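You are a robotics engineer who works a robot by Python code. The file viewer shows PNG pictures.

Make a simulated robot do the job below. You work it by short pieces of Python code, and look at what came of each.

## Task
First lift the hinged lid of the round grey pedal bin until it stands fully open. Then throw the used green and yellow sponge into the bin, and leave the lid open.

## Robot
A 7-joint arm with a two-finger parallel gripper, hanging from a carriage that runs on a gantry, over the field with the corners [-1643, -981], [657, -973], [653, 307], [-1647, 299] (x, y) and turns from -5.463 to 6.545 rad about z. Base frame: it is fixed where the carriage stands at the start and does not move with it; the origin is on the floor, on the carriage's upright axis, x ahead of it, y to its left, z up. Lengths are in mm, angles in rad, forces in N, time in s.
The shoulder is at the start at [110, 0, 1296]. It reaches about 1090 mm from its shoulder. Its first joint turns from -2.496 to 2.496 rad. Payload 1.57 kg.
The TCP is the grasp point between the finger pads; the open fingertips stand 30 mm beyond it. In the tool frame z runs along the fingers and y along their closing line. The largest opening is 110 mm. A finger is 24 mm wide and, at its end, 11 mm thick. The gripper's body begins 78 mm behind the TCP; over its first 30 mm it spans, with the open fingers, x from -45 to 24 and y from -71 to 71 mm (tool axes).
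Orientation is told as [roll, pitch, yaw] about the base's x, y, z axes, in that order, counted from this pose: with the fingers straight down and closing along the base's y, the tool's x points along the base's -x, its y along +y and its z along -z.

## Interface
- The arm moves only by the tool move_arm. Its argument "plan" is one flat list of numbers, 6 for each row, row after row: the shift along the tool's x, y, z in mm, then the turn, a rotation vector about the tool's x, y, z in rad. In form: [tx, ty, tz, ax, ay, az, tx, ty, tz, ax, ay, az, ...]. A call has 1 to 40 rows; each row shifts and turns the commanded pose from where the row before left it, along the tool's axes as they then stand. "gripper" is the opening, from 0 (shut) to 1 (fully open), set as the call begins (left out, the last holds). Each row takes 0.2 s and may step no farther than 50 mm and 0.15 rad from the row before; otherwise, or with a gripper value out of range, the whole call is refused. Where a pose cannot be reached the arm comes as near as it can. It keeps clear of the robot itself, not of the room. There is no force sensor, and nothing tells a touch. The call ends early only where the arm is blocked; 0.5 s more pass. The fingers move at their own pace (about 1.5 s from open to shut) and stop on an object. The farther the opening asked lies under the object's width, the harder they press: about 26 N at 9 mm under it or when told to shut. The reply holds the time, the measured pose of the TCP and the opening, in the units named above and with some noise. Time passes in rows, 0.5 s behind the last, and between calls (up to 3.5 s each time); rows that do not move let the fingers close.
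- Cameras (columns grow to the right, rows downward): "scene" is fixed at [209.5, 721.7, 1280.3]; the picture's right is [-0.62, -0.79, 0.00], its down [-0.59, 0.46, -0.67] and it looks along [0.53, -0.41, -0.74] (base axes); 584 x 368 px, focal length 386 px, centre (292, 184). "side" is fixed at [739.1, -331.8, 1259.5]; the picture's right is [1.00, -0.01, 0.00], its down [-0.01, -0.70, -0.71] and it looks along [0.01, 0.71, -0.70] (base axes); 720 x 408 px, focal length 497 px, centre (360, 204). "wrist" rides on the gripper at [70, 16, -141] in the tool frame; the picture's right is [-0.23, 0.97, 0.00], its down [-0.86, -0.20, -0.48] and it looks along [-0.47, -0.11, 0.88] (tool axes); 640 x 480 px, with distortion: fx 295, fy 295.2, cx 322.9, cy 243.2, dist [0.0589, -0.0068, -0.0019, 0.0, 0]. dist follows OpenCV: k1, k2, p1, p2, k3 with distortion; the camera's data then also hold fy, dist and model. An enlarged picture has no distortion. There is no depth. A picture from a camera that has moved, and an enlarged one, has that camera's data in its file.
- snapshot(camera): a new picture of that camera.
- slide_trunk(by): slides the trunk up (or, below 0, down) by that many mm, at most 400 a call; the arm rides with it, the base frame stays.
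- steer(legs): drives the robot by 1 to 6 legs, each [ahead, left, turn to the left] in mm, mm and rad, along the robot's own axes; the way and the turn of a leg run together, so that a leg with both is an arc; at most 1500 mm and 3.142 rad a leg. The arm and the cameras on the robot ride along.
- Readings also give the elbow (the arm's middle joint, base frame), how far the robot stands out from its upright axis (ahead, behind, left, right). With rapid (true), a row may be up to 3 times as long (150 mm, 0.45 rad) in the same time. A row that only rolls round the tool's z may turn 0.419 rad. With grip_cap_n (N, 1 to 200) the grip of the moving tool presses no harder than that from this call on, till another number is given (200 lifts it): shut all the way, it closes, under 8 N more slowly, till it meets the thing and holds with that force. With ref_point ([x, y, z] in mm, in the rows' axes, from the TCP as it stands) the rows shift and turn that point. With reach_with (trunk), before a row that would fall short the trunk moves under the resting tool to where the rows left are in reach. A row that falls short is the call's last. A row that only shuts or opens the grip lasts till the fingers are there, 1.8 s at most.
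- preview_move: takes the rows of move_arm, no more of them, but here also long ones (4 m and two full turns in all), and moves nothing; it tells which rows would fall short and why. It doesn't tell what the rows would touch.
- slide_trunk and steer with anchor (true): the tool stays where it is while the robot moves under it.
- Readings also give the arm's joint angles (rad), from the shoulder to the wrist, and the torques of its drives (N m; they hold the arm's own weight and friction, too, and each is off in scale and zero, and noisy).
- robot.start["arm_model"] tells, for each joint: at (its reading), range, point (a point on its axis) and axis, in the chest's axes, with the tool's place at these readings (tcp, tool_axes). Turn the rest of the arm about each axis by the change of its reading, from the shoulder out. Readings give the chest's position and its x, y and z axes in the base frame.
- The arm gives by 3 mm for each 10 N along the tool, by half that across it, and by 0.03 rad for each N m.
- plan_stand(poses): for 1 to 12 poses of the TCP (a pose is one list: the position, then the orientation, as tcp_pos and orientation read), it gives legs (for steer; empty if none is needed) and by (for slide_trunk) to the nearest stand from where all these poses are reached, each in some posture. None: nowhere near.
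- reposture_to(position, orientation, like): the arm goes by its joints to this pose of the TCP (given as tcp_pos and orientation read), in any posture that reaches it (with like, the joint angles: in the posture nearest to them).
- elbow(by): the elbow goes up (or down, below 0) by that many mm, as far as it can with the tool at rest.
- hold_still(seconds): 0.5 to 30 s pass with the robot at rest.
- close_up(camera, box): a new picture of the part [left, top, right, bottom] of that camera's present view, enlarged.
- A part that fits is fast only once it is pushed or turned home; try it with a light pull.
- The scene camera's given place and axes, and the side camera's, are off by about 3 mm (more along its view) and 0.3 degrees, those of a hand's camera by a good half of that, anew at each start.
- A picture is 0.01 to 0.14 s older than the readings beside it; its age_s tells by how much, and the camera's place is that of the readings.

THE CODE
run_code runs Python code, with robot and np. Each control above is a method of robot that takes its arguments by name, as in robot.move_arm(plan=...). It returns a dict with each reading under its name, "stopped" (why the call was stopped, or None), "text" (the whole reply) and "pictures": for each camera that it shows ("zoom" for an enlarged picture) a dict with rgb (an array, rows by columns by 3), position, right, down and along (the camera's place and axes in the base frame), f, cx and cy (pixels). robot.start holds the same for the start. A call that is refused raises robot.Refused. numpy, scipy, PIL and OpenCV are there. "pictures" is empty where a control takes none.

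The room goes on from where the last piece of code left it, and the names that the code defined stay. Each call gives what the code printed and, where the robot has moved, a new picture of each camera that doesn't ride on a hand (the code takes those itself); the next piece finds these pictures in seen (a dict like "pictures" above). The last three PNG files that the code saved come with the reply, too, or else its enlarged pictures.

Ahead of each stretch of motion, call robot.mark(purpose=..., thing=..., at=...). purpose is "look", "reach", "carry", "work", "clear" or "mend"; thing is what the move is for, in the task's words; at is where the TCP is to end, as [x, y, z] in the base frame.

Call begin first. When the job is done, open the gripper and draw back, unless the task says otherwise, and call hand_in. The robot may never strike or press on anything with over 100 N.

Request:
begin()

```text
The code runs in /workdir/runs/start0.
t: 0.0
tcp_pos: [429.7, 275.4, 746.9]
orientation: [0.0, 0.0, -0.001]
width: 110.1
joint angles: [-0.527, 0.127, -0.623, 0.515, -1.473, -0.686, -0.003]
joint torques: [-0.63, 12.69, -3.72, 0.48, 0.1, 0.01, -0.06]
elbow: [215.9, 277.9, 985.9]
trunk travel left (down, up): [-149.0, 446.0]
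robot x, y, heading: [0.1, -2.1, -0.003]
stands out: [482.0, 140.0, 347.0, 104.0]
chest position: [0.0, -0.7, 1210.6]
chest axes: [[1.0, 0.0, 0.0], [0.0, 1.0, 0.0], [0.0, 0.0, 1.0]]
at 0 s; pictures: scene, side
```

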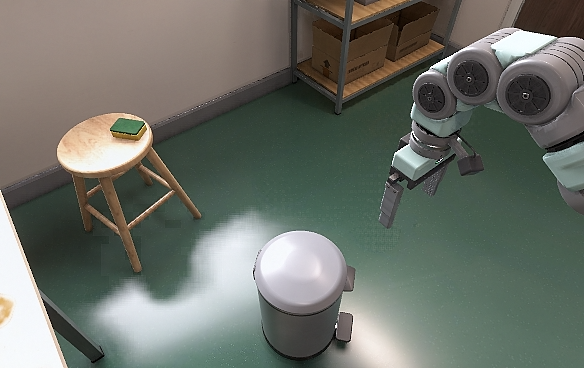

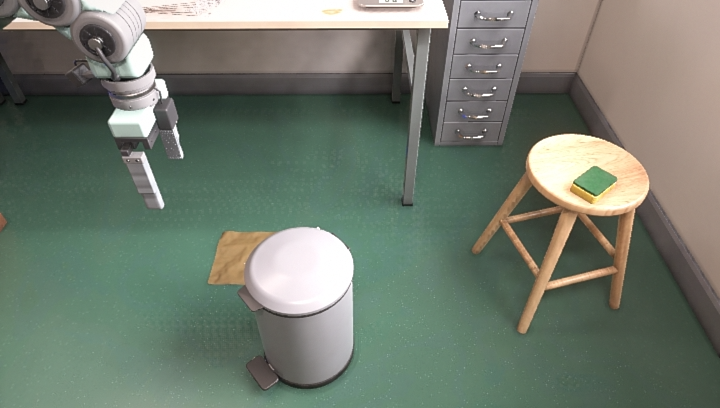

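```python
import json
from PIL import Image
s=robot.start
for k,v in s.items():
    if k not in ('pictures','text'): print(k,v)
for k,p in s['pictures'].items():
    print(k,{a:b for a,b in p.items() if a!='rgb'})
z1=robot.close_up(camera='scene',box=[225,215,385,367])
z2=robot.close_up(camera='side',box=[210,210,390,400])
for z in (z1,z2):
    p=z['pictures']['zoom']; print({a:b for a,b in p.items() if a!='rgb'}, p['rgb'].shape)
w=robot.snapshot(camera='wrist')
p=w['pictures']['wrist'];print({a:b for a,b in p.items() if a!='rgb'})
Image.fromarray(z1['pictures']['zoom']['rgb']).save('z1.png')
Image.fromarray(z2['pictures']['zoom']['rgb']).save('z2.png')
Image.fromarray(p['rgb']).save('w.png')
```

```text
stopped None
t 0.0
tcp_pos [429.7, 275.4, 746.9]
orientation [0.0, 0.0, -0.001]
width 110.1
joint angles [-0.527, 0.127, -0.623, 0.515, -1.473, -0.686, -0.003]
joint torques [-0.63, 12.69, -3.72, 0.48, 0.1, 0.01, -0.06]
elbow [215.9, 277.9, 985.9]
trunk travel left (down, up) [-149.0, 446.0]
robot x, y, heading [0.1, -2.1, -0.003]
stands out [482.0, 140.0, 347.0, 104.0]
chest position [0.0, -0.7, 1210.6]
chest axes [[1.0, 0.0, 0.0], [0.0, 1.0, 0.0], [0.0, 0.0, 1.0]]
arm_model {'at': [-0.52726, 0.12793, -0.62238, 0.5154, -1.47358, -0.68661, -0.00384], 'range': [[-2.46091, 2.46091], [-0.41888, 0.64577], [-0.62832, 0.62832], [-0.29671, 0.64577], [-2.86234, 2.86234], [-0.68068, 0.68068], [-3.00197, 3.00197]], 'point': [[110.0, 0.0, 85.0], [131.4, 12.5, -127.6], [150.5, 67.5, -237.1], [214.7, 276.9, -226.4], [272.2, 276.7, -195.8], [429.6, 276.2, -231.2], [429.6, 276.2, -291.2]], 'axis': [[0.0, 0.0, -1.0], [1.5095, -2.5926, 0.0], [-1.6028, -0.9332, -0.7486], [1.8704, -0.3938, -3.5138], [0.8826, -0.003, 0.4701], [-0.0099, -3.0, -0.0005], [0.0003, 0.0002, -1.0]], 'slides': [False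, False, False, False, False, False, False], 'tcp': [429.6, 276.2, -464.2], 'tool_axes': [[-1.0, -0.0005, -0.0003], [-0.0005, 1.0, 0.0002], [0.0003, 0.0002, -1.0]]}
scene {'position': array([ 209.5,  721.7, 1280.3]), 'right': array([-0.6152, -0.7884,  0.    ]), 'down': array([-0.5871,  0.4581, -0.6675]), 'along': array([ 0.5262, -0.4106, -0.7447]), 'f': 385.8, 'cx': 292.0, 'cy': 184.0, 'age_s': 0.08}
wrist {'position': array([359.9, 293.8, 888.7]), 'right': array([ 2.262e-01,  9.741e-01, -9.000e-04]), 'down': array([ 0.8549, -0.1981,  0.4795]), 'along': array([ 0.4669, -0.1092, -0.8776]), 'f': 295.0, 'cx': 322.9, 'cy': 243.2, 'fy': 295.2, 'dist': array([ 0.0589, -0.0068, -0.0019,  0.    ,  0.    ]), 'model': 'radial', 'age_s': 0.032}
side {'position': array([ 739.1, -331.8, 1259.5]), 'right': array([ 1.    , -0.0081,  0.    ]), 'down': array([-0.0056, -0.7   , -0.7141]), 'along': array([ 0.0058,  0.7141, -0.7   ]), 'f': 496.7, 'cx': 360.0, 'cy': 204.0, 'age_s': 0.042}
{'position': array([ 209.5,  721.7, 1280.3]), 'right': array([-0.6152, -0.7884,  0.    ]), 'down': array([-0.5871,  0.4581, -0.6675]), 'along': array([ 0.5262, -0.4106, -0.7447]), 'f': 934.0, 'cx': 260.5, 'cy': -75.1, 'age_s': 0.08} (368, 584, 3)
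{'position': array([ 739.1, -331.8, 1259.5]), 'right': array([ 1.    , -0.0081,  0.    ]), 'down': array([-0.0056, -0.7   , -0.7141]), 'along': array([ 0.0058,  0.7141, -0.7   ]), 'f': 1066.7, 'cx': 488.8, 'cy': -12.9, 'age_s': 0.042} (408, 720, 3)
{'position': array([359.9, 293.8, 888.7]), 'right': array([ 2.262e-01,  9.741e-01, -9.000e-04]), 'down': array([ 0.8549, -0.1981,  0.4795]), 'along': array([ 0.4669, -0.1092, -0.8776]), 'f': 295.0, 'cx': 322.9, 'cy': 243.2, 'fy': 295.2, 'dist': array([ 0.0589, -0.0068, -0.0019,  0.    ,  0.    ]), 'model': 'radial', 'age_s': 0.032}
at 0 s; pictures: z1.png, z2.png, w.png
```

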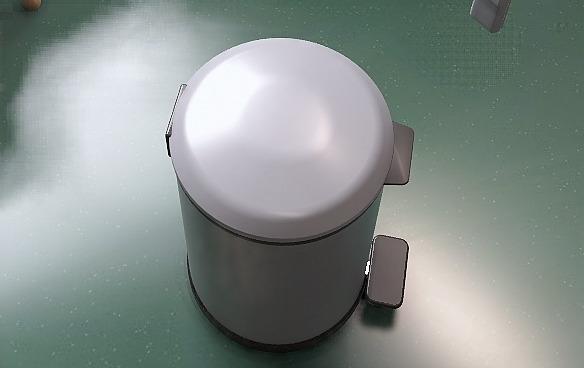

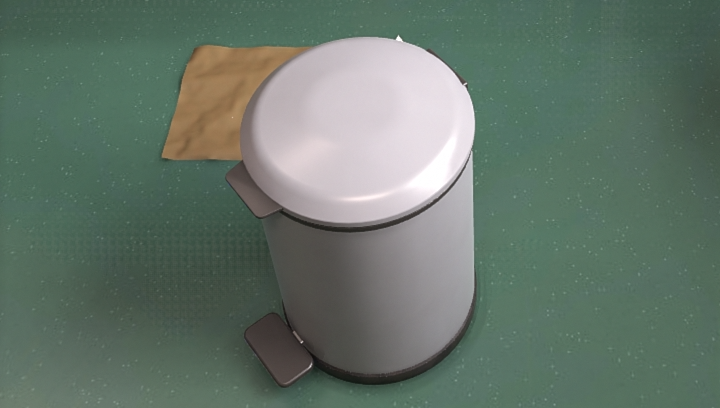

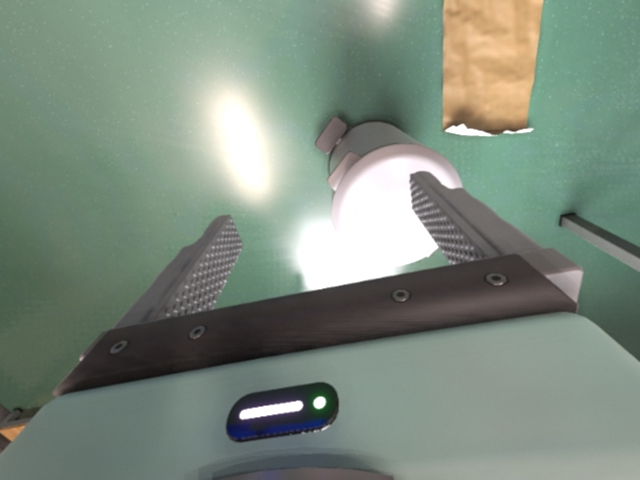

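```python
def P(c): return {a:b for a,b in c.items() if a!='rgb'}
def zoom(cam,box,name=None,scale=1):
    z=robot.close_up(camera=cam,box=box)['pictures']['zoom']
    if name:
        im=Image.fromarray(z['rgb'])
        if scale!=1: im=im.resize((im.width*scale,im.height*scale),Image.LANCZOS)
        im.save(name)
    return z
import cv2
def ray(c,u,v):
    if c.get('dist') is not None:
        K=np.array([[c['f'],0,c['cx']],[0,c.get('fy',c['f']),c['cy']],[0,0,1]])
        x,y=cv2.undistortPoints(np.array([[[u,v]]],float),K,np.array(c['dist']))[0,0]
    else:
        x,y=(u-c['cx'])/c['f'],(v-c['cy'])/c['f']
    d=x*np.array(c['right'])+y*np.array(c['down'])+np.array(c['along'])
    return np.array(c['position']),d/np.linalg.norm(d)
def tri(*obs):
    A=np.zeros((3,3));b=np.zeros(3);rs=[]
    for c,u,v in obs:
        o,d=ray(c,u,v);M=np.eye(3)-np.outer(d,d);A+=M;b+=M@o;rs.append((o,M))
    p=np.linalg.solve(A,b)
    return p,[float(np.linalg.norm(M@(p-o))) for o,M in rs]
def onz(c,u,v,z):
    o,d=ray(c,u,v);return o+d*(z-o[2])/d[2]
def proj(c,p):
    q=np.array(p,float)-c['position'];z=q@c['along']
    x,y=q@c['right']/z,q@c['down']/z
    if c.get('dist') is not None:
        k1,k2,p1,p2,k3=c['dist'];r2=x*x+y*y;k=1+k1*r2+k2*r2*r2+k3*r2**3
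        x,y=x*k+2*p1*x*y+p2*(r2+2*x*x),y*k+p1*(r2+2*y*y)+2*p2*x*y
    return np.array([c['cx']+c['f']*x,c['cy']+c.get('fy',c['f'])*y])
np.set_printoptions(precision=3,suppress=True)
za=zoom('scene',[245,225,365,325],'za.png',2)
zb=zoom('side',[230,220,365,325],'zb.png',2)
print(P(za),P(zb))
```

```text
{'position': array([ 209.5,  721.7, 1280.3]), 'right': array([-0.615, -0.788,  0.   ]), 'down': array([-0.587,  0.458, -0.667]), 'along': array([ 0.526, -0.411, -0.745]), 'f': 1419.7, 'cx': 244.2, 'cy': -150.9, 'age_s': 0.08} {'position': array([ 739.1, -331.8, 1259.5]), 'right': array([ 1.   , -0.008,  0.   ]), 'down': array([-0.006, -0.7  , -0.714]), 'along': array([ 0.006,  0.714, -0.7  ]), 'f': 1930.2, 'cx': 602.9, 'cy': -62.2, 'age_s': 0.042}
at 0 s; pictures: za.png, zb.png
```

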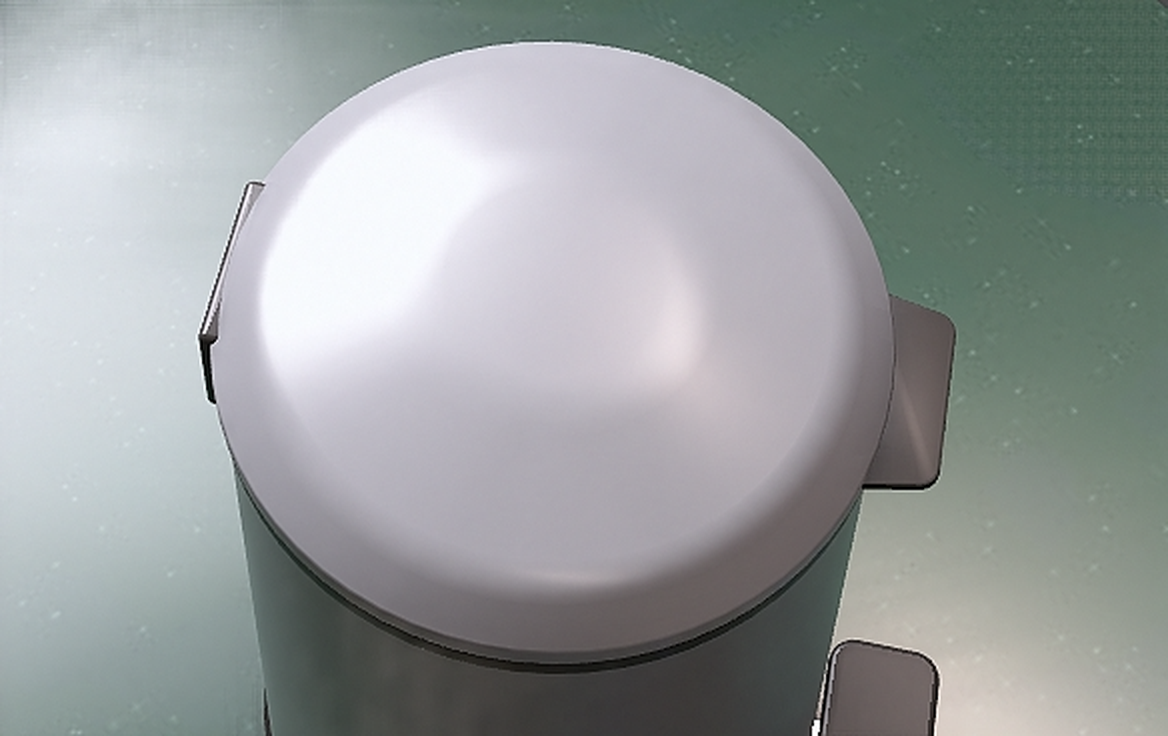

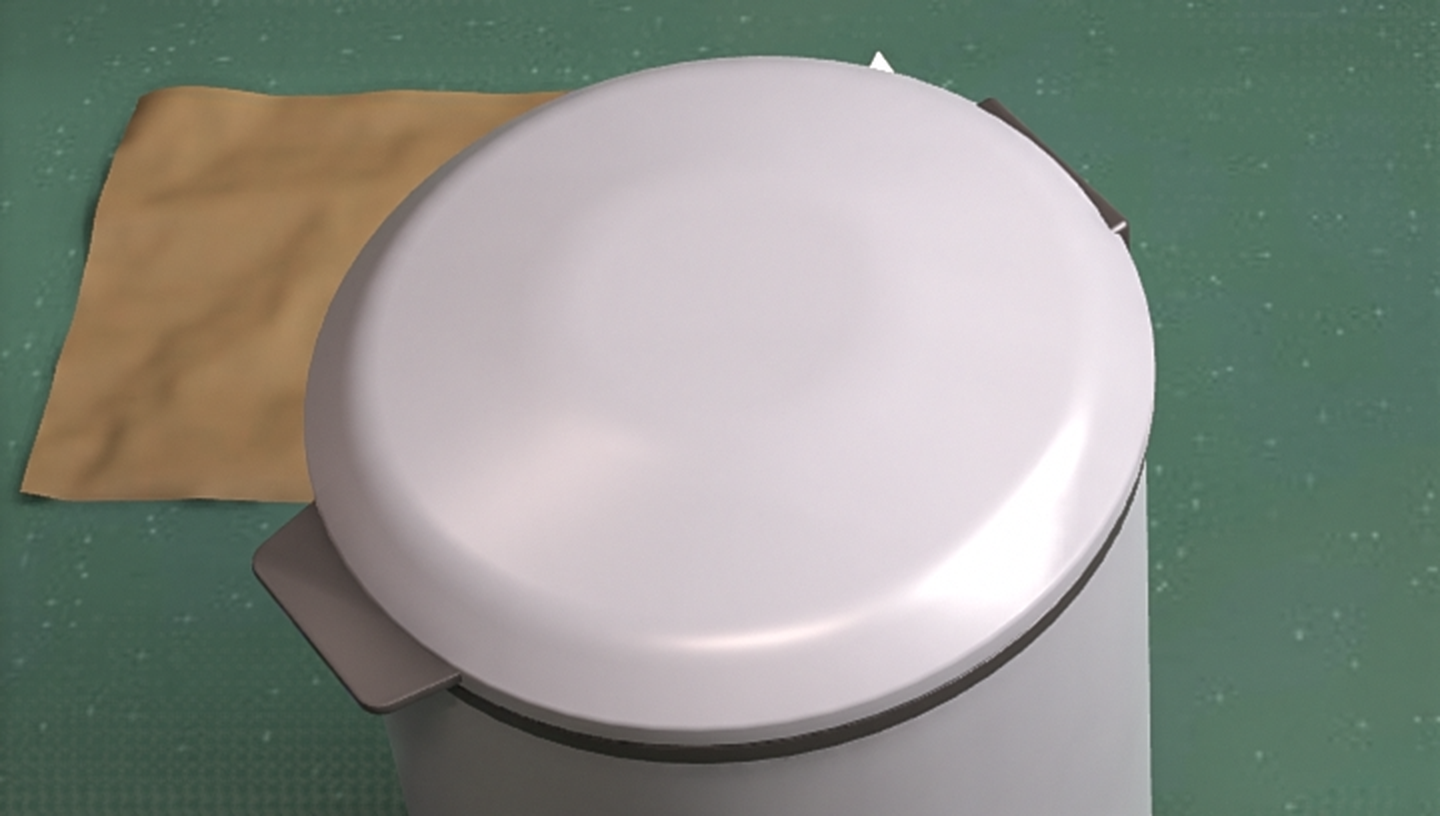

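```python
def T(a,b): 
    p,e=tri((za,a[0]/2,a[1]/2),(zb,b[0]/2,b[1]/2)); print(p,np.round(e,1)); return p
print('tab outer corners')
t1=T((937,486),(249,563)); t2=T((958,321),(369,714))
print('tab roots')
r1=T((863,485),(316,503)); r2=T((890,294),(460,676))
print('hinge')
h1=T((200,338),(994,98)); h2=T((247,183),(1128,224))
zc=zoom('scene',[325,255,375,305],'zc.png',2)
zd=zoom('side',[225,270,285,325],'zd.png',2)
ze=zoom('scene',[235,240,285,295],'ze.png',2)
```

```text
tab outer corners
[473.8   315.352 354.865] [0.6 0.6]
[515.537 264.41  355.877] [0.8 0.8]
tab roots
[489.763 335.726 355.402] [0.7 0.7]
[538.892 276.395 356.041] [0.8 0.8]
hinge
[679.199 487.656 358.817] [0.1 0.1]
[722.268 436.47  358.153] [0.8 0.8]
at 0 s; pictures: zc.png, zd.png, ze.png
```

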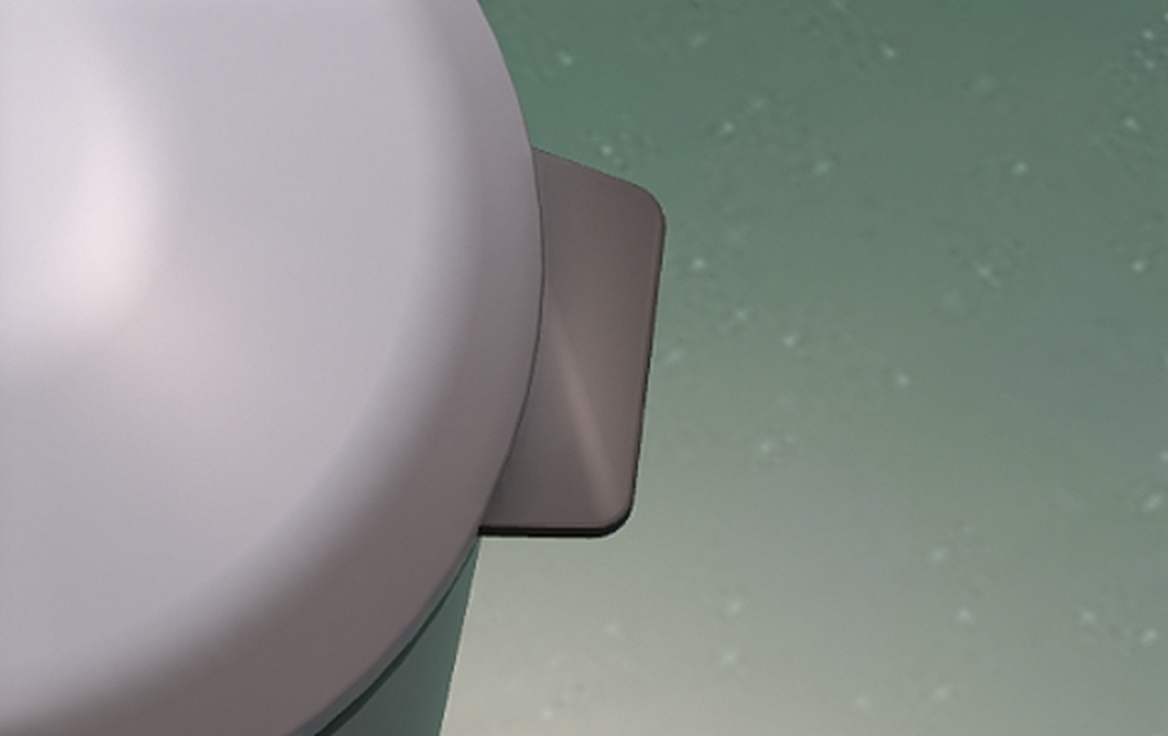

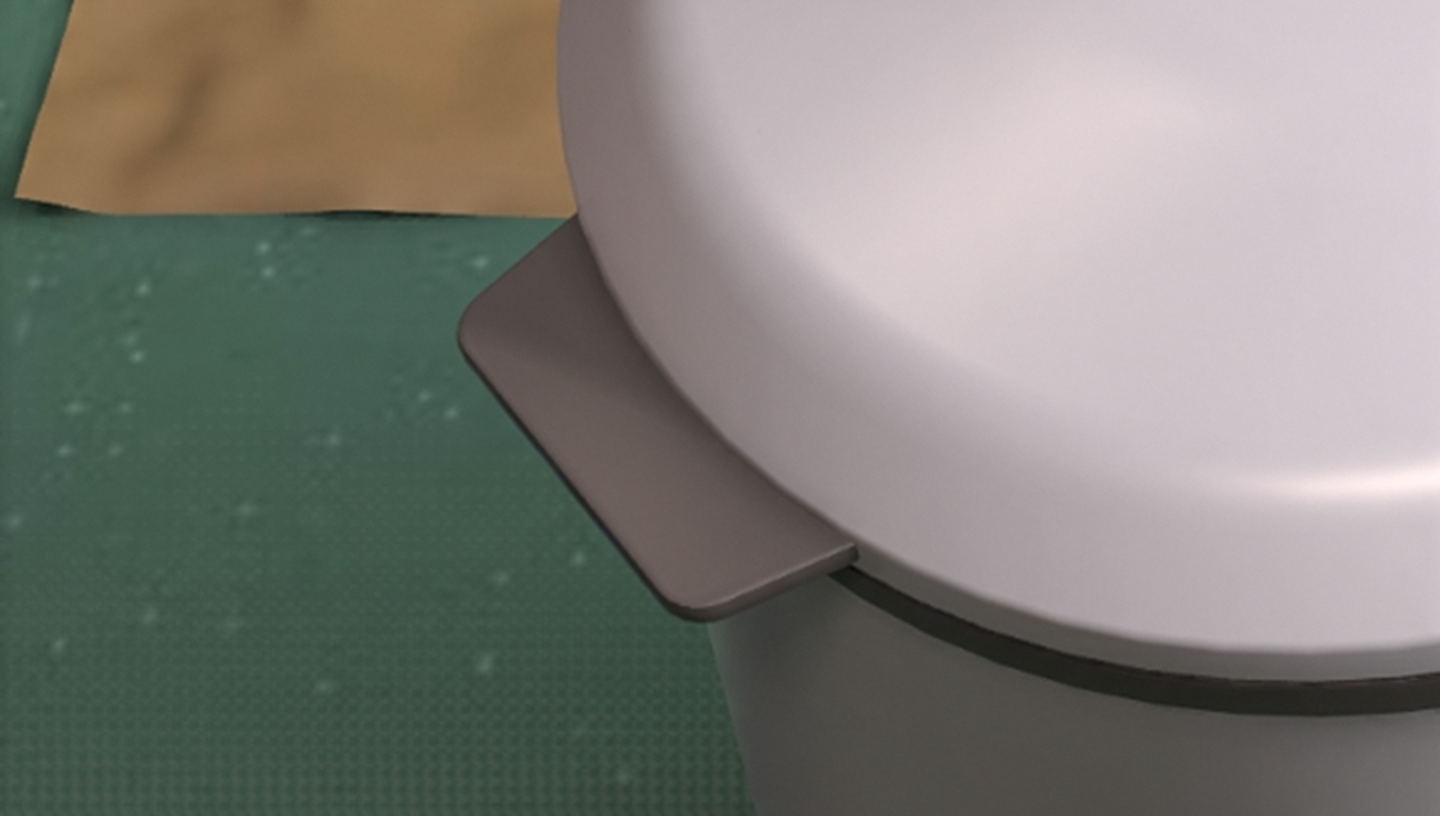

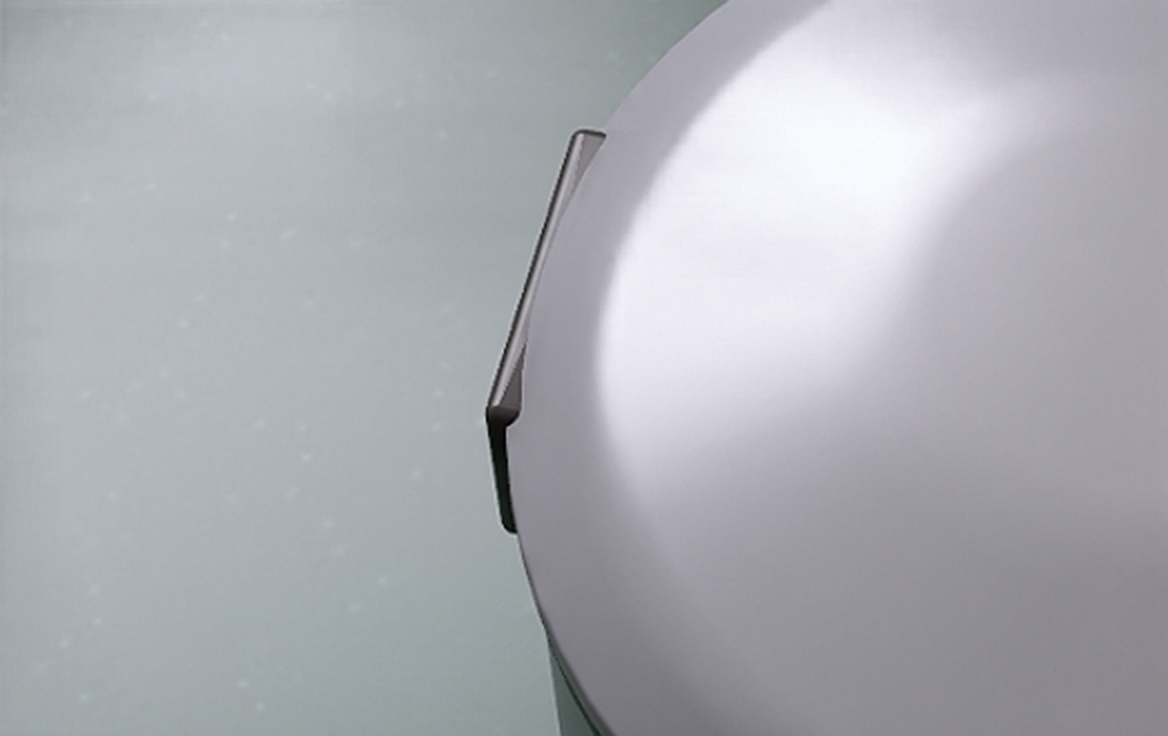

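```python
from scipy.optimize import least_squares
A=[(217,380),(232,450),(300,555),(420,632),(560,660),(700,628),(820,543),(863,485),(893,350),(890,294),(265,184)]
B=[(305,420),(316,503),(380,608),(460,676),(560,722),(700,745),(850,722),(1000,653),(1100,556),(1145,460),(1155,370)]
def res(x):
    r=[]
    for c,L in((za,A),(zb,B)):
        for u,v in L:
            p=onz(c,u/2,v/2,x[2]); r.append(np.hypot(*(p[:2]-x[:2]))-x[3])
    return r
o=least_squares(res,[600,380,355,120]);print(o.x,np.round(o.fun,1))
zs1=zoom('scene',[95,105,165,155],'s1.png',2)
zs2=zoom('side',[555,155,635,215],'s2.png',2)
```

```text
[606.458 381.419 352.187 124.718] [-0.8  0.2  0.5  0.1  0.6 -1.  -1.3 -0.5 -1.2  0.4  0.4  2.1  1.3 -0.8
 -0.8 -0.3  0.9  0.4  0.8  0.7 -0.5 -1.3]
at 0 s; pictures: s1.png, s2.png
```

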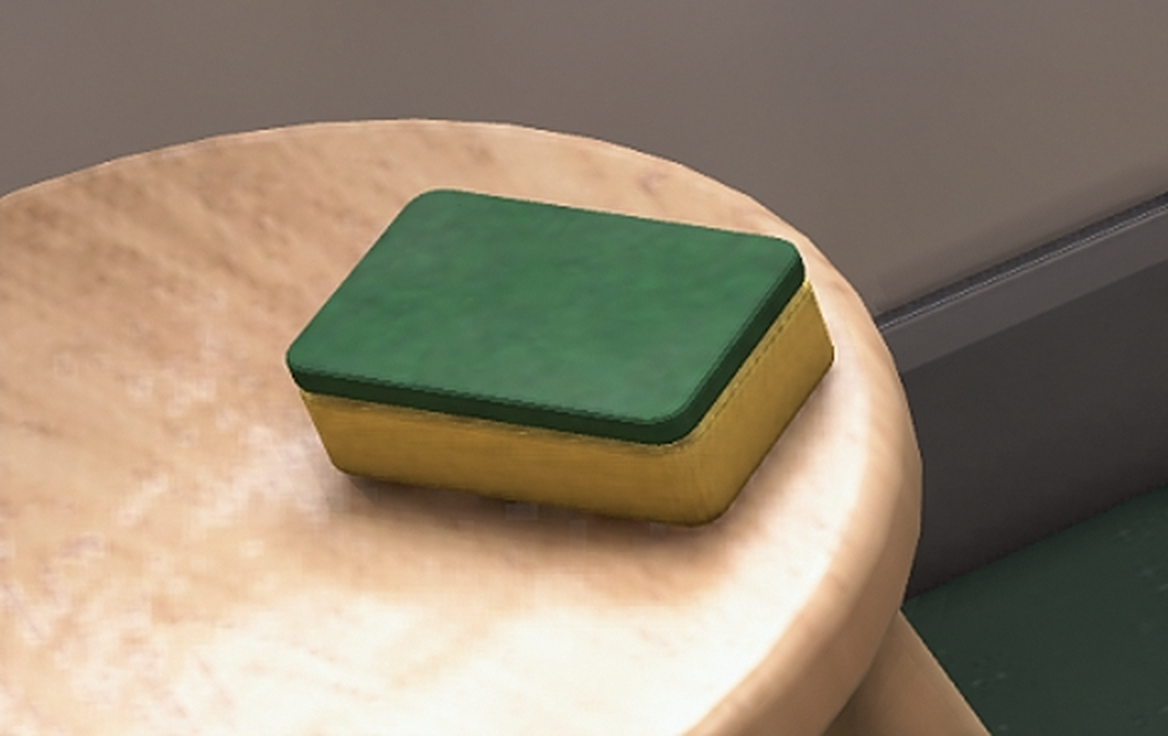

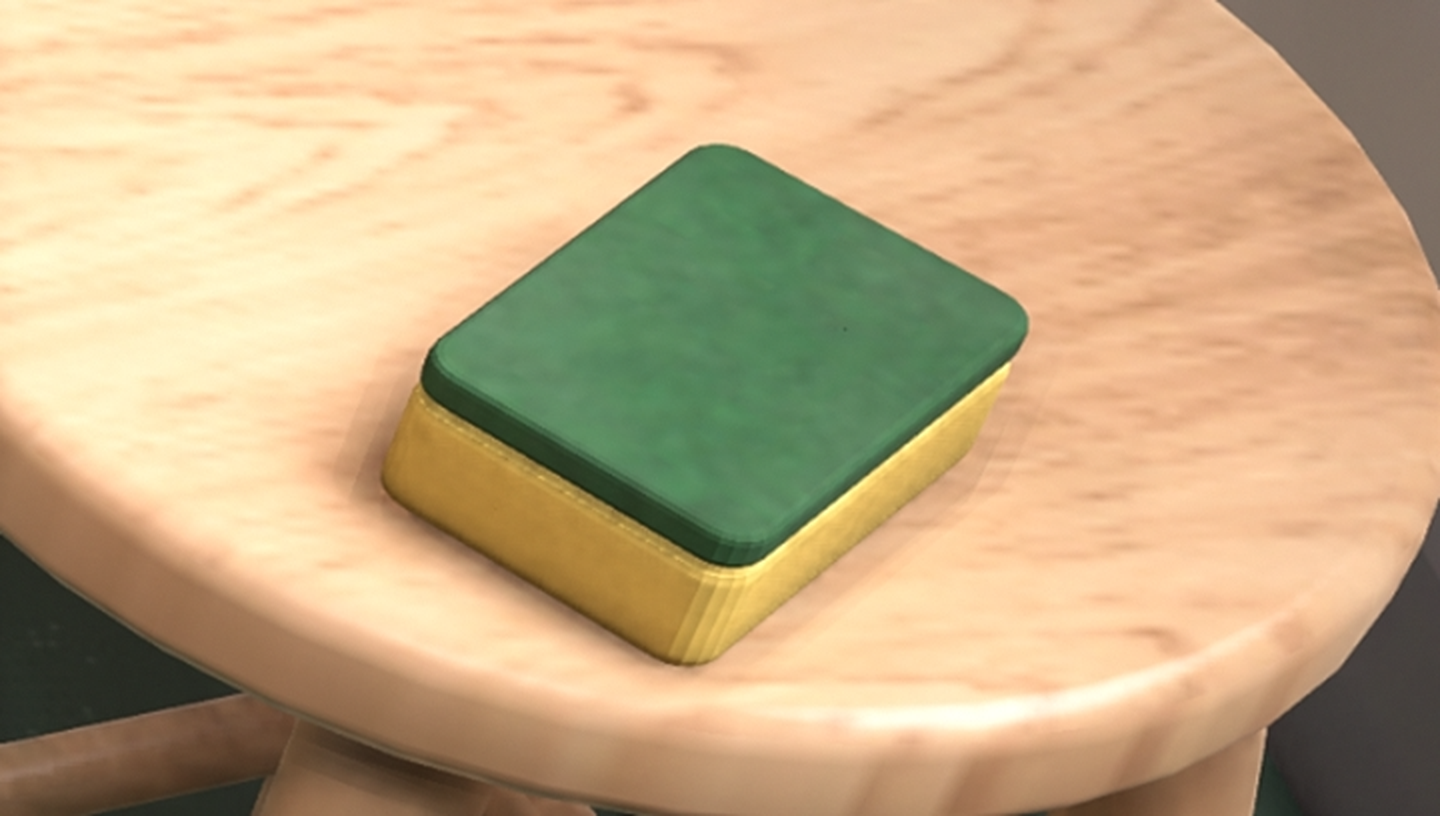

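```python
def T2(a,b): 
    p,e=tri((zs1,a[0]/2,a[1]/2),(zs2,b[0]/2,b[1]/2)); print(p,np.round(e,1)); return p
c1=T2((277,362),(715,133));c2=T2((676,427),(420,355));c3=T2((808,243),(738,552));c4=T2((425,184),(1042,318))
spc=(c1+c2+c3+c4)/4;print(spc)
for a,b in((c1,c2),(c2,c3),(c3,c4),(c4,c1)):
    d=b-a;print(np.linalg.norm(d),np.degrees(np.arctan2(d[1],d[0])))
print('bottom');T2((710,527),(378,485));T2((838,355),(690,668))
# arm model
am=robot.start['arm_model']
print(robot.start['text'])
```

```text
[1319.461  596.661  478.719] [0.2 0.2]
[1247.159  537.052  478.442] [0.9 0.9]
[1286.607  488.779  478.201] [0.4 0.4]
[1360.348  547.793  477.665] [0.1 0.1]
[1303.394  542.571  478.257]
93.70619746613023 -140.4961258738413
62.341745844158865 -50.744868612461524
94.44921755643503 38.67059966860252
63.72461047948025 129.91867566364724
bottom
[1249.471  537.469  447.885] [0.3 0.3]
[1288.488  491.067  447.291] [0.9 0.9]
t: 0.0
tcp_pos: [429.7, 275.4, 746.9]
orientation: [0.0, 0.0, -0.001]
width: 110.1
joint angles: [-0.527, 0.127, -0.623, 0.515, -1.473, -0.686, -0.003]
joint torques: [-0.63, 12.69, -3.72, 0.48, 0.1, 0.01, -0.06]
elbow: [215.9, 277.9, 985.9]
trunk travel left (down, up): [-149.0, 446.0]
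robot x, y, heading: [0.1, -2.1, -0.003]
stands out: [482.0, 140.0, 347.0, 104.0]
chest position: [0.0, -0.7, 1210.6]
chest axes: [[1.0, 0.0, 0.0], [0.0, 1.0, 0.0], [0.0, 0.0, 1.0]]
at 0 s; pictures: none, as the robot has not moved
```

```python
from scipy.spatial.transform import Rotation as Rot
R0=np.diag([-1.,1,-1])
def o2R(o): return Rot.from_euler('xyz',o).as_matrix()@R0
def R2o(R): return Rot.from_matrix(R@R0.T).as_euler('xyz')
Z=np.array([0,0,1.])
ang=np.radians(39.8);U=np.array([np.cos(ang),np.sin(ang),0]);V=np.cross(Z,U)
C=np.array([606.5,381.5,352]);H=C+120*U;H[2]=355
print((t1+t2)/2-H, ((t1+t2)/2-H)@U,((t1+t2)/2-H)@V,((h1+h2)/2-H)@U,((h1+h2)/2-H)@V)
def Rlid(a):
    z=U*np.cos(a)-Z*np.sin(a);y=U*np.sin(a)+Z*np.cos(a);return np.column_stack([np.cross(y,z),y,z])
def lidpose(th,a,r=251,n=0):
    er=-U*np.cos(th)+Z*np.sin(th);en=U*np.sin(th)+Z*np.cos(th)
    R=Rlid(a);tip=H+r*er+n*en
    return tip-30*R[:,2],R
def pl(p,R): return [float(x) for x in list(p)+list(R2o(R))]
for a0,a1 in((0,100),(20,90),(30,90),(30,75)):
    poses=[pl(*lidpose(np.radians(105*k/5),np.radians(a0+(a1-a0)*k/5))) for k in range(6)]
    print(a0,a1,robot.plan_stand(poses=poses)['text'])
def Rsp(t,yaw=np.radians(39.2)):
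    u=np.array([np.cos(yaw),np.sin(yaw),0]);v=np.cross(Z,u);z=-Z*np.cos(t)+u*np.sin(t)
    return np.column_stack([np.cross(v,z),v,z])
for t in(0,15,30,45):
    R=Rsp(np.radians(t));print(t,robot.plan_stand(poses=[pl(np.array([1303,543,482.]),R),pl(np.array([1303,543,560.]),R)])['text'])
```

```text
[-204.025 -168.432    0.371] -264.56435721689115 1.1951170240203033 3.967211999899611 1.5753226353436383
0 100 legs: None
by: None
20 90 legs: [[150.0, 75.0, 0.0]]
by: -100.0
30 90 legs: [[75.0, 225.0, 0.0]]
by: -100.0
30 75 legs: [[150.0, 75.0, 0.0]]
by: -100.0
0 legs: [[652.7, 303.7, 0.0]]
by: -100.0
15 legs: [[652.7, 303.7, 0.0]]
by: -100.0
30 legs: [[652.7, 303.7, 0.0]]
by: -100.0
45 legs: [[652.7, 303.7, 0.0]]
by: -100.0
at 0 s; pictures: scene, side
```

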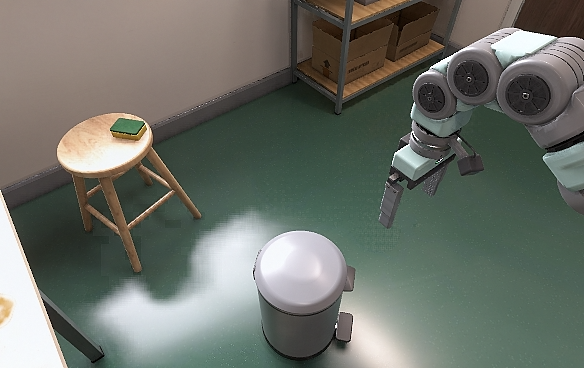

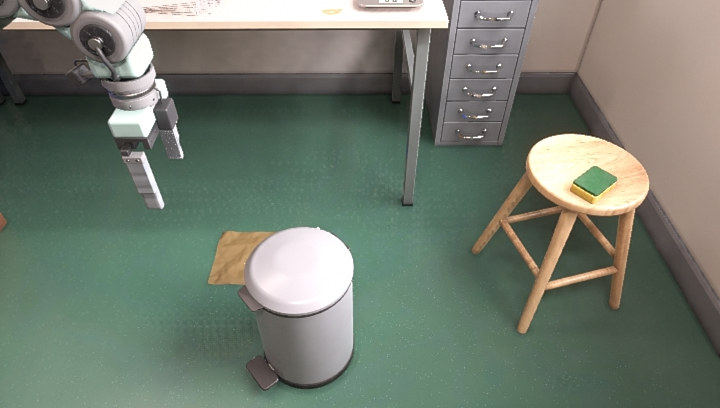

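```python
def rows_from(p,R,poses):
    out=[]
    for q,S in poses:
        out+=list(R.T@(q-p))+list(Rot.from_matrix(R.T@S).as_rotvec());p,R=q,S
    return [float(x) for x in out]
def interp(p,R,q,S,n):
    rv=Rot.from_matrix(R.T@S).as_rotvec()
    return [(p+(q-p)*k/n,R@Rot.from_rotvec(rv*k/n).as_matrix()) for k in range(1,n+1)]
p0=np.array(robot.start['tcp_pos']);Rs=o2R(robot.start['orientation'])
def lidpath(a0,a1,thmax=110):
    g,Rg=lidpose(0,np.radians(a0))
    pre=g-50*Rg[:,2]
    return [(pre,Rg),(g,Rg)]+[lidpose(np.radians(thmax*k/11),np.radians(a0+(a1-a0)*k/11)) for k in range(1,12)]
for d in ([0,0,-140],[150,75,-140],[250,115,-140],[350,160,-140]):
  for a0,a1 in ((15,90),(30,90)):
    d=np.array(d,float)
    r=robot.preview_move(plan=rows_from(p0+d,Rs,lidpath(a0,a1)))
    print(d,a0,a1,r['text'],'\n')
print(r.keys())
```

```text
[   0.    0. -140.] 15 90 would fall short: row 12, 13 (row 12: the arm can't take that pose from this posture; short by 40.0 mm and 0.105 rad; no clear posture reaches the last pose from here; with reach_with the robot looks for a place from which the rows are in reach) 

[   0.    0. -140.] 30 90 would fall short: row 12, 13 (row 12: the arm can't take that pose from this posture; short by 46.0 mm and 0.087 rad; no clear posture reaches the last pose from here; with reach_with the robot looks for a place from which the rows are in reach) 

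[ 150.   75. -140.] 15 90 would fall short: row 1, 2, 3, 4, 5, 6, 7, 8 (row 1: joint 3, 4 at its end (1 is at the shoulder); short by 225.0 mm and 1.222 rad; another posture of the arm reaches the last pose; with reach_with the robot looks for a place from which the rows are in reach) 

[ 150.   75. -140.] 30 90 would fall short: row 1, 2, 3, 4, 5, 6, 7, 8 (row 1: joint 3, 4 at its end (1 is at the shoulder); short by 201.0 mm and 1.012 rad; another posture of the arm reaches the last pose; with reach_with the robot looks for a place from which the rows are in reach) 

[ 250.  115. -140.] 15 90 would fall short: row 1, 2, 3, 4, 5, 6, 7, 8, 9, 10 (row 1: joint 3, 4 at its end (1 is at the shoulder); short by 301.0 mm and 1.292 rad; another posture of the arm reaches the last pose; with reach_with the robot looks for a place from which the rows are in reach) 

[ 250.  115. -140.] 30 90 would fall short: row 1, 2, 3, 4, 5, 6, 7, 8, 9 (row 1: joint 3, 4 at its end (1 is at the shoulder); short by 277.0 mm and 1.1 rad; another posture of the arm reaches the last pose; with reach_with the robot looks for a place from which the rows are in reach) 

[ 350.  160. -140.] 15 90 would fall short: row 1, 2, 3, 4, 5, 6, 7, 8, 9, 10, 11, 13 (row 1: joint 3, 4 at its end (1 is at the shoulder); short by 387.0 mm and 1.326 rad; the last pose is in reach with the trunk moved by 50.0 mm; with reach_with the robot looks for a place from which the rows are in reach) 

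[ 350.  160. -140.] 30 90 would fall short: row 1, 2, 3, 4, 5, 6, 7, 8, 9, 10, 11, 13 (row 1: joint 3, 4 at its end (1 is at the shoulder); short by 366.0 mm and 1.152 rad; the last pose is in reach with the trunk moved by 50.0 mm; with reach_with the robot looks for a place from which the rows are in reach) 

dict_keys(['stopped', 'text', 'would fall short', 'pictures'])
at 0 s; pictures: scene, side
```

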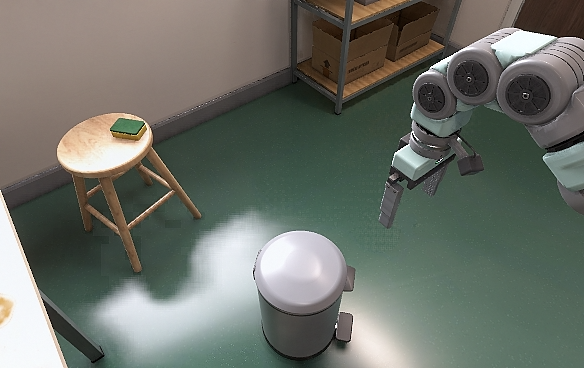

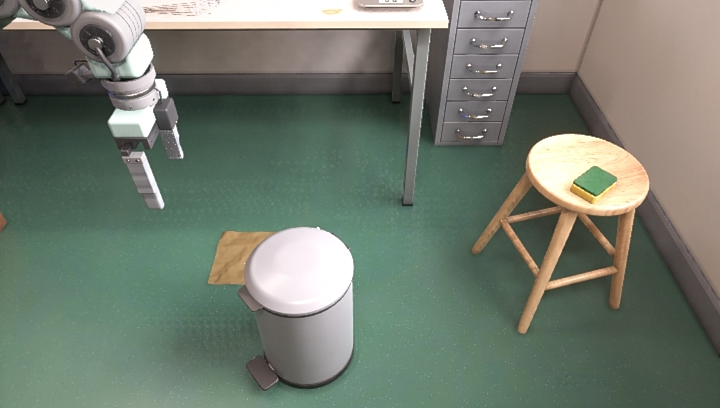

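```python
import time
t=time.time()
for d in ([0,0,-140],[40,0,-140],[0,60,-140],[50,40,-140],[80,0,-140],[0,120,-140],[50,100,-140],[80,60,-140],[50,160,-140],[50,40,-100],[75,225,-100]):
  for a0,a1 in ((15,75),(15,90),(25,90)):
    d=np.array(d,float)
    r=robot.preview_move(plan=rows_from(p0+d,Rs,lidpath(a0,a1)))
    print(d,a0,a1,r['text'][:150])
print(time.time()-t)
```

```text
[   0.    0. -140.] 15 75 would fall short: row 13 (row 13: the arm can't take that pose from this posture; short by 47.0 mm and 0.087 rad; no clear posture reaches the last po
[   0.    0. -140.] 15 90 would fall short: row 12, 13 (row 12: the arm can't take that pose from this posture; short by 40.0 mm and 0.105 rad; no clear posture reaches the las
[   0.    0. -140.] 25 90 would fall short: row 12, 13 (row 12: the arm can't take that pose from this posture; short by 43.0 mm and 0.105 rad; no clear posture reaches the las
[  40.    0. -140.] 15 75 would fall short: row 13 (row 13: the arm can't take that pose from this posture; short by 27.0 mm and 0.052 rad; no clear posture reaches the last po
[  40.    0. -140.] 15 90 would fall short: row 12, 13 (row 12: the arm can't take that pose from this posture; short by 21.0 mm and 0.052 rad; no clear posture reaches the las
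[  40.    0. -140.] 25 90 would fall short: row 12, 13 (row 12: the arm can't take that pose from this posture; short by 24.0 mm and 0.052 rad; no clear posture reaches the las
[   0.   60. -140.] 15 75 would fall short: row 13 (row 13: the arm can't take that pose from this posture; short by 23.0 mm and 0.052 rad; no clear posture reaches the last po
[   0.   60. -140.] 15 90 would fall short: row 12, 13 (row 12: the arm can't take that pose from this posture; short by 18.0 mm and 0.052 rad; no clear posture reaches the las
[   0.   60. -140.] 25 90 would fall short: row 12, 13 (row 12: the arm can't take that pose from this posture; short by 21.0 mm and 0.052 rad; no clear posture reaches the las
[  50.   40. -140.] 15 75 would fall short: row 13 (row 13: the arm can't take that pose from this posture; short by 5.0 mm and 0.017 rad; the last pose is in reach with the tr
[  50.   40. -140.] 15 90 would fall short: row 13 (row 13: the arm can't take that pose from this posture; short by 50.0 mm and 0.122 rad; no clear posture reaches the last po
[  50.   40. -140.] 25 90 would fall short: row 12, 13 (row 12: the arm can't take that pose from this posture; short by 3.0 mm and 0.0 rad; no clear posture reaches the last p
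[  80.    0. -140.] 15 75 would fall short: row 13 (row 13: the arm can't take that pose from this posture; short by 6.0 mm and 0.017 rad; the last pose is in reach with the tr
[  80.    0. -140.] 15 90 would fall short: row 12, 13 (row 12: the arm can't take that pose from this posture; short by 3.0 mm and 0.0 rad; no clear posture reaches the last p
[  80.    0. -140.] 25 90 would fall short: row 12, 13 (row 12: the arm can't take that pose from this posture; short by 6.0 mm and 0.017 rad; no clear posture reaches the last
[   0.  120. -140.] 15 75 every row is in reach
[   0.  120. -140.] 15 90 would fall short: row 13 (row 13: the arm can't take that pose from this posture; short by 48.0 mm and 0.122 rad; no clear posture reaches the last po
[   0.  120. -140.] 25 90 would fall short: row 13 (row 13: the arm can't take that pose from this posture; short by 49.0 mm and 0.105 rad; no clear posture reaches the last po
[  50.  100. -140.] 15 75 would fall short: row 1 (row 1: joint 3, 4 at its end (1 is at the shoulder); short by 193.0 mm and 1.117 rad; another posture of the arm reaches the 
[  50.  100. -140.] 15 90 would fall short: row 1, 13 (row 1: joint 3, 4 at its end (1 is at the shoulder); short by 193.0 mm and 1.117 rad; no clear posture reaches the last p
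[  50.  100. -140.] 25 90 would fall short: row 1, 13 (row 1: joint 3, 4 at its end (1 is at the shoulder); short by 175.0 mm and 0.96 rad; no clear posture reaches the last po
[  80.   60. -140.] 15 75 would fall short: row 1 (row 1: joint 3, 4 at its end (1 is at the shoulder); short by 186.0 mm and 1.117 rad; another posture of the arm reaches the 
[  80.   60. -140.] 15 90 would fall short: row 1, 13 (row 1: joint 3, 4 at its end (1 is at the shoulder); short by 186.0 mm and 1.117 rad; no clear posture reaches the last p
[  80.   60. -140.] 25 90 would fall short: row 1, 13 (row 1: joint 3, 4 at its end (1 is at the shoulder); short by 167.0 mm and 0.96 rad; no clear posture reaches the last po
[  50.  160. -140.] 15 75 would fall short: row 1, 2, 3, 4, 5, 6, 7, 8 (row 1: joint 3, 4 at its end (1 is at the shoulder); short by 231.0 mm and 1.187 rad; another posture of
[  50.  160. -140.] 15 90 would fall short: row 1, 2, 3, 4, 5, 6, 7, 13 (row 1: joint 3, 4 at its end (1 is at the shoulder); short by 231.0 mm and 1.187 rad; no clear posture 
[  50.  160. -140.] 25 90 would fall short: row 1, 2, 3, 4, 5, 6, 7, 13 (row 1: joint 3, 4 at its end (1 is at the shoulder); short by 212.0 mm and 1.047 rad; no clear posture 
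[  50.   40. -100.] 15 75 would fall short: row 13 (row 13: the arm can't take that pose from this posture; short by 11.0 mm and 0.017 rad; the last pose is in reach with the t
[  50.   40. -100.] 15 90 would fall short: row 12, 13 (row 12: the arm can't take that pose from this posture; short by 6.0 mm and 0.017 rad; no clear posture reaches the last
[  50.   40. -100.] 25 90 would fall short: row 12, 13 (row 12: the arm can't take that pose from this posture; short by 9.0 mm and 0.017 rad; no clear posture reaches the last
[  75.  225. -100.] 15 75 would fall short: row 1, 2, 3, 4, 5, 6, 7, 8, 9 (row 1: joint 3, 4 at its end (1 is at the shoulder); short by 299.0 mm and 1.222 rad; another posture
[  75.  225. -100.] 15 90 would fall short: row 1, 2, 3, 4, 5, 6, 7, 8 (row 1: joint 3, 4 at its end (1 is at the shoulder); short by 299.0 mm and 1.222 rad; another posture of
[  75.  225. -100.] 25 90 would fall short: row 1, 2, 3, 4, 5, 6 (row 1: joint 3, 4 at its end (1 is at the shoulder); short by 278.0 mm and 1.082 rad; another posture of the a
8.344278812408447
at 0 s; pictures: scene, side
```

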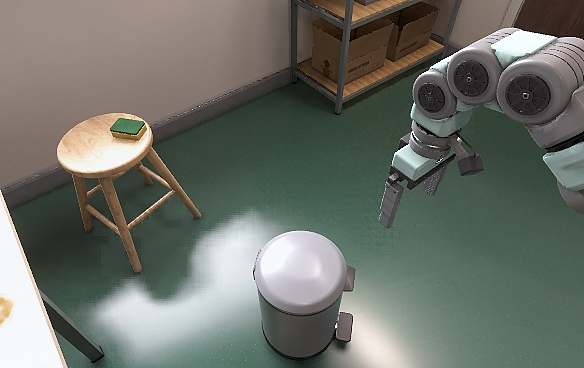

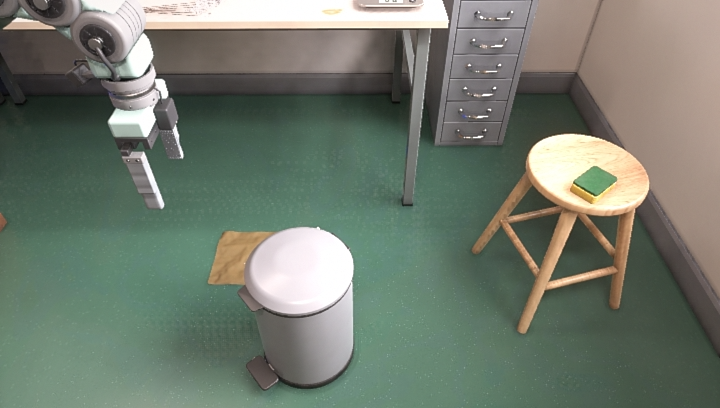

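```python
AT=np.array(am['at']);RG=np.array(am['range']);PT=np.array(am['point']);AX=np.array(am['axis'])
TCP0=np.array(am['tcp']);TA=np.array(am['tool_axes']).T
def fk(q,full=False):
    R=np.eye(3);t=np.zeros(3);pts=[]
    for i in range(7):
        pts.append(R@PT[i]+t)
        Ri=Rot.from_rotvec(AX[i]*(q[i]-AT[i])).as_matrix()
        t=t+R@(PT[i]-Ri@PT[i]);R=R@Ri
    return (R@TCP0+t,R@TA,np.array(pts)) if full else (R@TCP0+t,R@TA)
print(fk(np.zeros(7),True))
MID=RG.mean(1);HALF=(RG[:,1]-RG[:,0])/2
def ik(p,R,q0,chest,hd=0,w=3.0):
    Rc=Rot.from_rotvec([0,0,hd]).as_matrix()
    pc=Rc.T@(p-chest);Rr=Rc.T@R
    def f(q):
        a,B=fk(q)
        return np.r_[a-pc,200*Rot.from_matrix(B@Rr.T).as_rotvec(),w*(q-q0)*np.linalg.norm(AX,axis=1),1.0*((q-MID)/HALF)**5]
    o=least_squares(f,np.clip(q0,RG[:,0]+1e-4,RG[:,1]-1e-4),bounds=(RG[:,0],RG[:,1]))
    return o.x,np.linalg.norm(o.fun[:6])
def sim(d,path,hd=0,q=None,show=True,start=None):
    chest=np.array([0,0,1210.6])+d;q=AT.copy() if q is None else q
    Rc=Rot.from_rotvec([0,0,hd]).as_matrix()
    a,B=fk(q);p,R=chest+Rc@a,Rc@B
    for P_,R_ in path:
        n=int(max(1,np.ceil(np.linalg.norm(P_-p)/40)))
        for a,B in interp(p,R,P_,R_,n): q,e=ik(a,B,q,chest,hd)
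        p,R=P_,R_
        if show: print(p.round(0),q,round(e,1))
    return q
sim(np.array([0,120,-140]),lidpath(15,75));print()
sim(np.array([150,75,-140]),lidpath(20,90));
```

```text
(array([ 182.57 ,   37.824, -823.054]), array([[-1.,  0., -0.],
       [ 0.,  1., -0.],
       [ 0., -0., -1.]]), array([[ 110.   ,    0.   ,   85.   ],
       [ 134.783,    0.035, -127.6  ],
       [ 134.748,   37.955, -245.677],
       [ 287.879,   37.931, -402.634],
       [ 287.883,   37.898, -467.769],
       [ 182.648,   37.894, -590.054],
       [ 182.628,   37.876, -650.054]]))
[446. 248. 376.] [ 1.588 -0.191 -0.095  0.245  0.658 -0.502 -1.187] 2.1
[484. 279. 363.] [ 1.818 -0.24  -0.18   0.25   0.277 -0.462 -1.231] 20.1
[487. 282. 409.] [ 1.939 -0.17  -0.176  0.08   0.234 -0.307 -1.305] 0.1
[497. 290. 454.] [ 1.931 -0.139 -0.216 -0.027  0.226 -0.158 -1.274] 0.0
[512. 303. 496.] [ 1.782 -0.125 -0.29  -0.084  0.334 -0.04  -1.232] 0.0
[533. 320. 534.] [ 1.615 -0.129 -0.376 -0.106  0.532  0.057 -1.281] 0.0
[558. 341. 567.] [ 1.447 -0.156 -0.473 -0.091  0.742  0.137 -1.405] 0.0
[587. 365. 595.] [ 1.165 -0.182 -0.6   -0.024  0.978  0.19  -1.583] 0.1
[619. 392. 615.] [ 0.691 -0.015 -0.615  0.036  1.52   0.195 -1.488] 0.1
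[653. 420. 628.] [ 0.306  0.146 -0.457  0.058  2.188  0.19  -1.52 ] 0.1
[689. 450. 633.] [-0.137  0.276 -0.185 -0.     2.862  0.13  -1.674] 14.0
[724. 480. 630.] [-0.211  0.28  -0.147 -0.001  2.862  0.109 -1.635] 59.3
[759. 508. 620.] [-0.257  0.277 -0.124 -0.     2.862  0.088 -1.616] 105.9

[448. 250. 382.] [ 1.178 -0.288  0.25   0.317  1.64  -0.503 -1.202] 0.2
[484. 280. 365.] [ 1.14  -0.264  0.121  0.271  1.438 -0.473 -1.307] 0.0
[488. 283. 412.] [ 0.99  -0.339  0.166  0.453  1.476 -0.418 -0.731] 0.1
[498. 291. 457.] [ 1.034 -0.401  0.085  0.601  1.091 -0.464 -0.329] 0.2
[514. 304. 499.] [ 1.197 -0.419  0.223  0.646  1.18  -0.455 -0.198] 29.9
[535. 322. 538.] [ 1.297 -0.419  0.327  0.646  1.332 -0.427 -0.206] 72.5
[560. 343. 571.] [ 1.272 -0.419  0.324  0.646  1.401 -0.424 -0.219] 116.8
[590. 368. 598.] [ 1.221 -0.419  0.29   0.646  1.431 -0.431 -0.229] 162.5
[623. 395. 618.] [ 1.185 -0.419  0.26   0.646  1.448 -0.439 -0.237] 209.6
[658. 424. 631.] [ 1.163 -0.419  0.238  0.646  1.453 -0.447 -0.242] 257.6
[694. 454. 635.] [ 1.15  -0.419  0.22   0.646  1.447 -0.453 -0.246] 305.9
[730. 484. 632.] [ 1.141 -0.419  0.206  0.646  1.43  -0.459 -0.247] 353.8
[765. 513. 621.] [ 1.136 -0.419  0.193  0.646  1.405 -0.464 -0.248] 400.5
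at 0 s; pictures: none, as the robot has not moved
```

```python
# axes at zero
R=np.eye(3);AX0=[]
for i in range(7):
    AX0.append(R@AX[i]);R=Rot.from_rotvec(R@AX[i]*(-AT[i])).as_matrix()@R
AX0=np.array(AX0);print(AX0)
N=np.round(np.linalg.norm(AX0,axis=1)).astype(int);A0=np.round(AX0/N[:,None])
def chain(q,x):
    # x: d2,L2,d3,L3,d4,L4,d5,d6,L6,d7,dt
    d=[0,x[0],x[2],x[4],x[6],x[7],x[9]];L=[0,x[1],x[3],x[5],0,x[8],0]
    R=np.eye(3);p=np.array([110,0,85.]);cs=[]
    for i in range(7):
        p=p-R[:,2]*d[i];ps=[]
        Ri=cv2.Rodrigues(A0[i]*q[i])[0]
        for k in range(N[i]):
            if k:p=p-R[:,2]*L[i]
            ps.append(p);R=R@Ri
        cs.append(np.mean(ps,0))
    return p-R[:,2]*x[10],R@R0,np.array(cs)
def rf(x):
    p,R,cs=chain(AT,x);return np.r_[(cs-PT).ravel(),p-TCP0]
o=least_squares(rf,[100,60,60,60,60,60,60,60,60,60,173]);XP=o.x;print(XP,np.abs(o.fun).max());print(o.fun.reshape(-1,3));print(chain(np.zeros(7),XP))
```

```text
[[ 0.  0. -1.]
 [-0. -3.  0.]
 [-2.  0.  0.]
 [-0. -4.  0.]
 [ 0. -0. -1.]
 [ 0. -3.  0.]
 [-0. -0. -1.]]
[ 71.91  117.518 -25.335 100.241   2.484  87.405  30.953  63.79   63.741
  44.407 173.   ] 78.01989368454394
[[  0.      0.      0.   ]
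 [ -4.195  -2.482  25.088]
 [-11.564 -16.842   5.673]
 [-34.641 -78.02  -32.984]
 [ 10.283  13.062 -19.221]
 [-35.671  13.218  21.428]
 [ 12.142  13.089   0.009]
 [ 12.229  13.126   0.009]]
(array([  110.   ,     0.   , -1001.184]), array([[-1.,  0.,  0.],
       [ 0.,  1.,  0.],
       [ 0.,  0., -1.]]), array([[ 110.   ,    0.   ,   85.   ],
       [ 110.   ,    0.   , -104.428],
       [ 110.   ,    0.   , -246.731],
       [ 110.   ,    0.   , -430.443],
       [ 110.   ,    0.   , -592.504],
       [ 110.   ,    0.   , -720.036],
       [ 110.   ,    0.   , -828.184]]))
at 0 s; pictures: none, as the robot has not moved
```

```python
def chain(q,x):
    d=[0,x[0],x[2],x[4],x[6],x[7],x[9]];L=[0,x[1],x[3],x[5],0,x[8],0]
    R=np.eye(3);p=np.array([110,0,85.]);cs=[]
    for i in range(7):
        p=p-R[:,2]*d[i]
        Ri=cv2.Rodrigues(A0[i]*q[i])[0]
        for k in range(N[i]):
            if k:p=p-R[:,2]*L[i]
            R=R@Ri
        cs.append(p)
    return p-R[:,2]*x[10],R@R0,np.array(cs)
o=least_squares(rf,[100,60,60,60,60,60,60,60,60,60,173]);XP=o.x;print(XP,np.abs(o.fun).max());print(chain(np.zeros(7),XP)[0])
```

```text
[ 85.128  65.064  65.235  65.083  65.124  65.147  65.136  58.998  65.203
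  60.    173.   ] 0.06846848760642388
[  110.        0.    -1008.678]
at 0 s; pictures: none, as the robot has not moved
```

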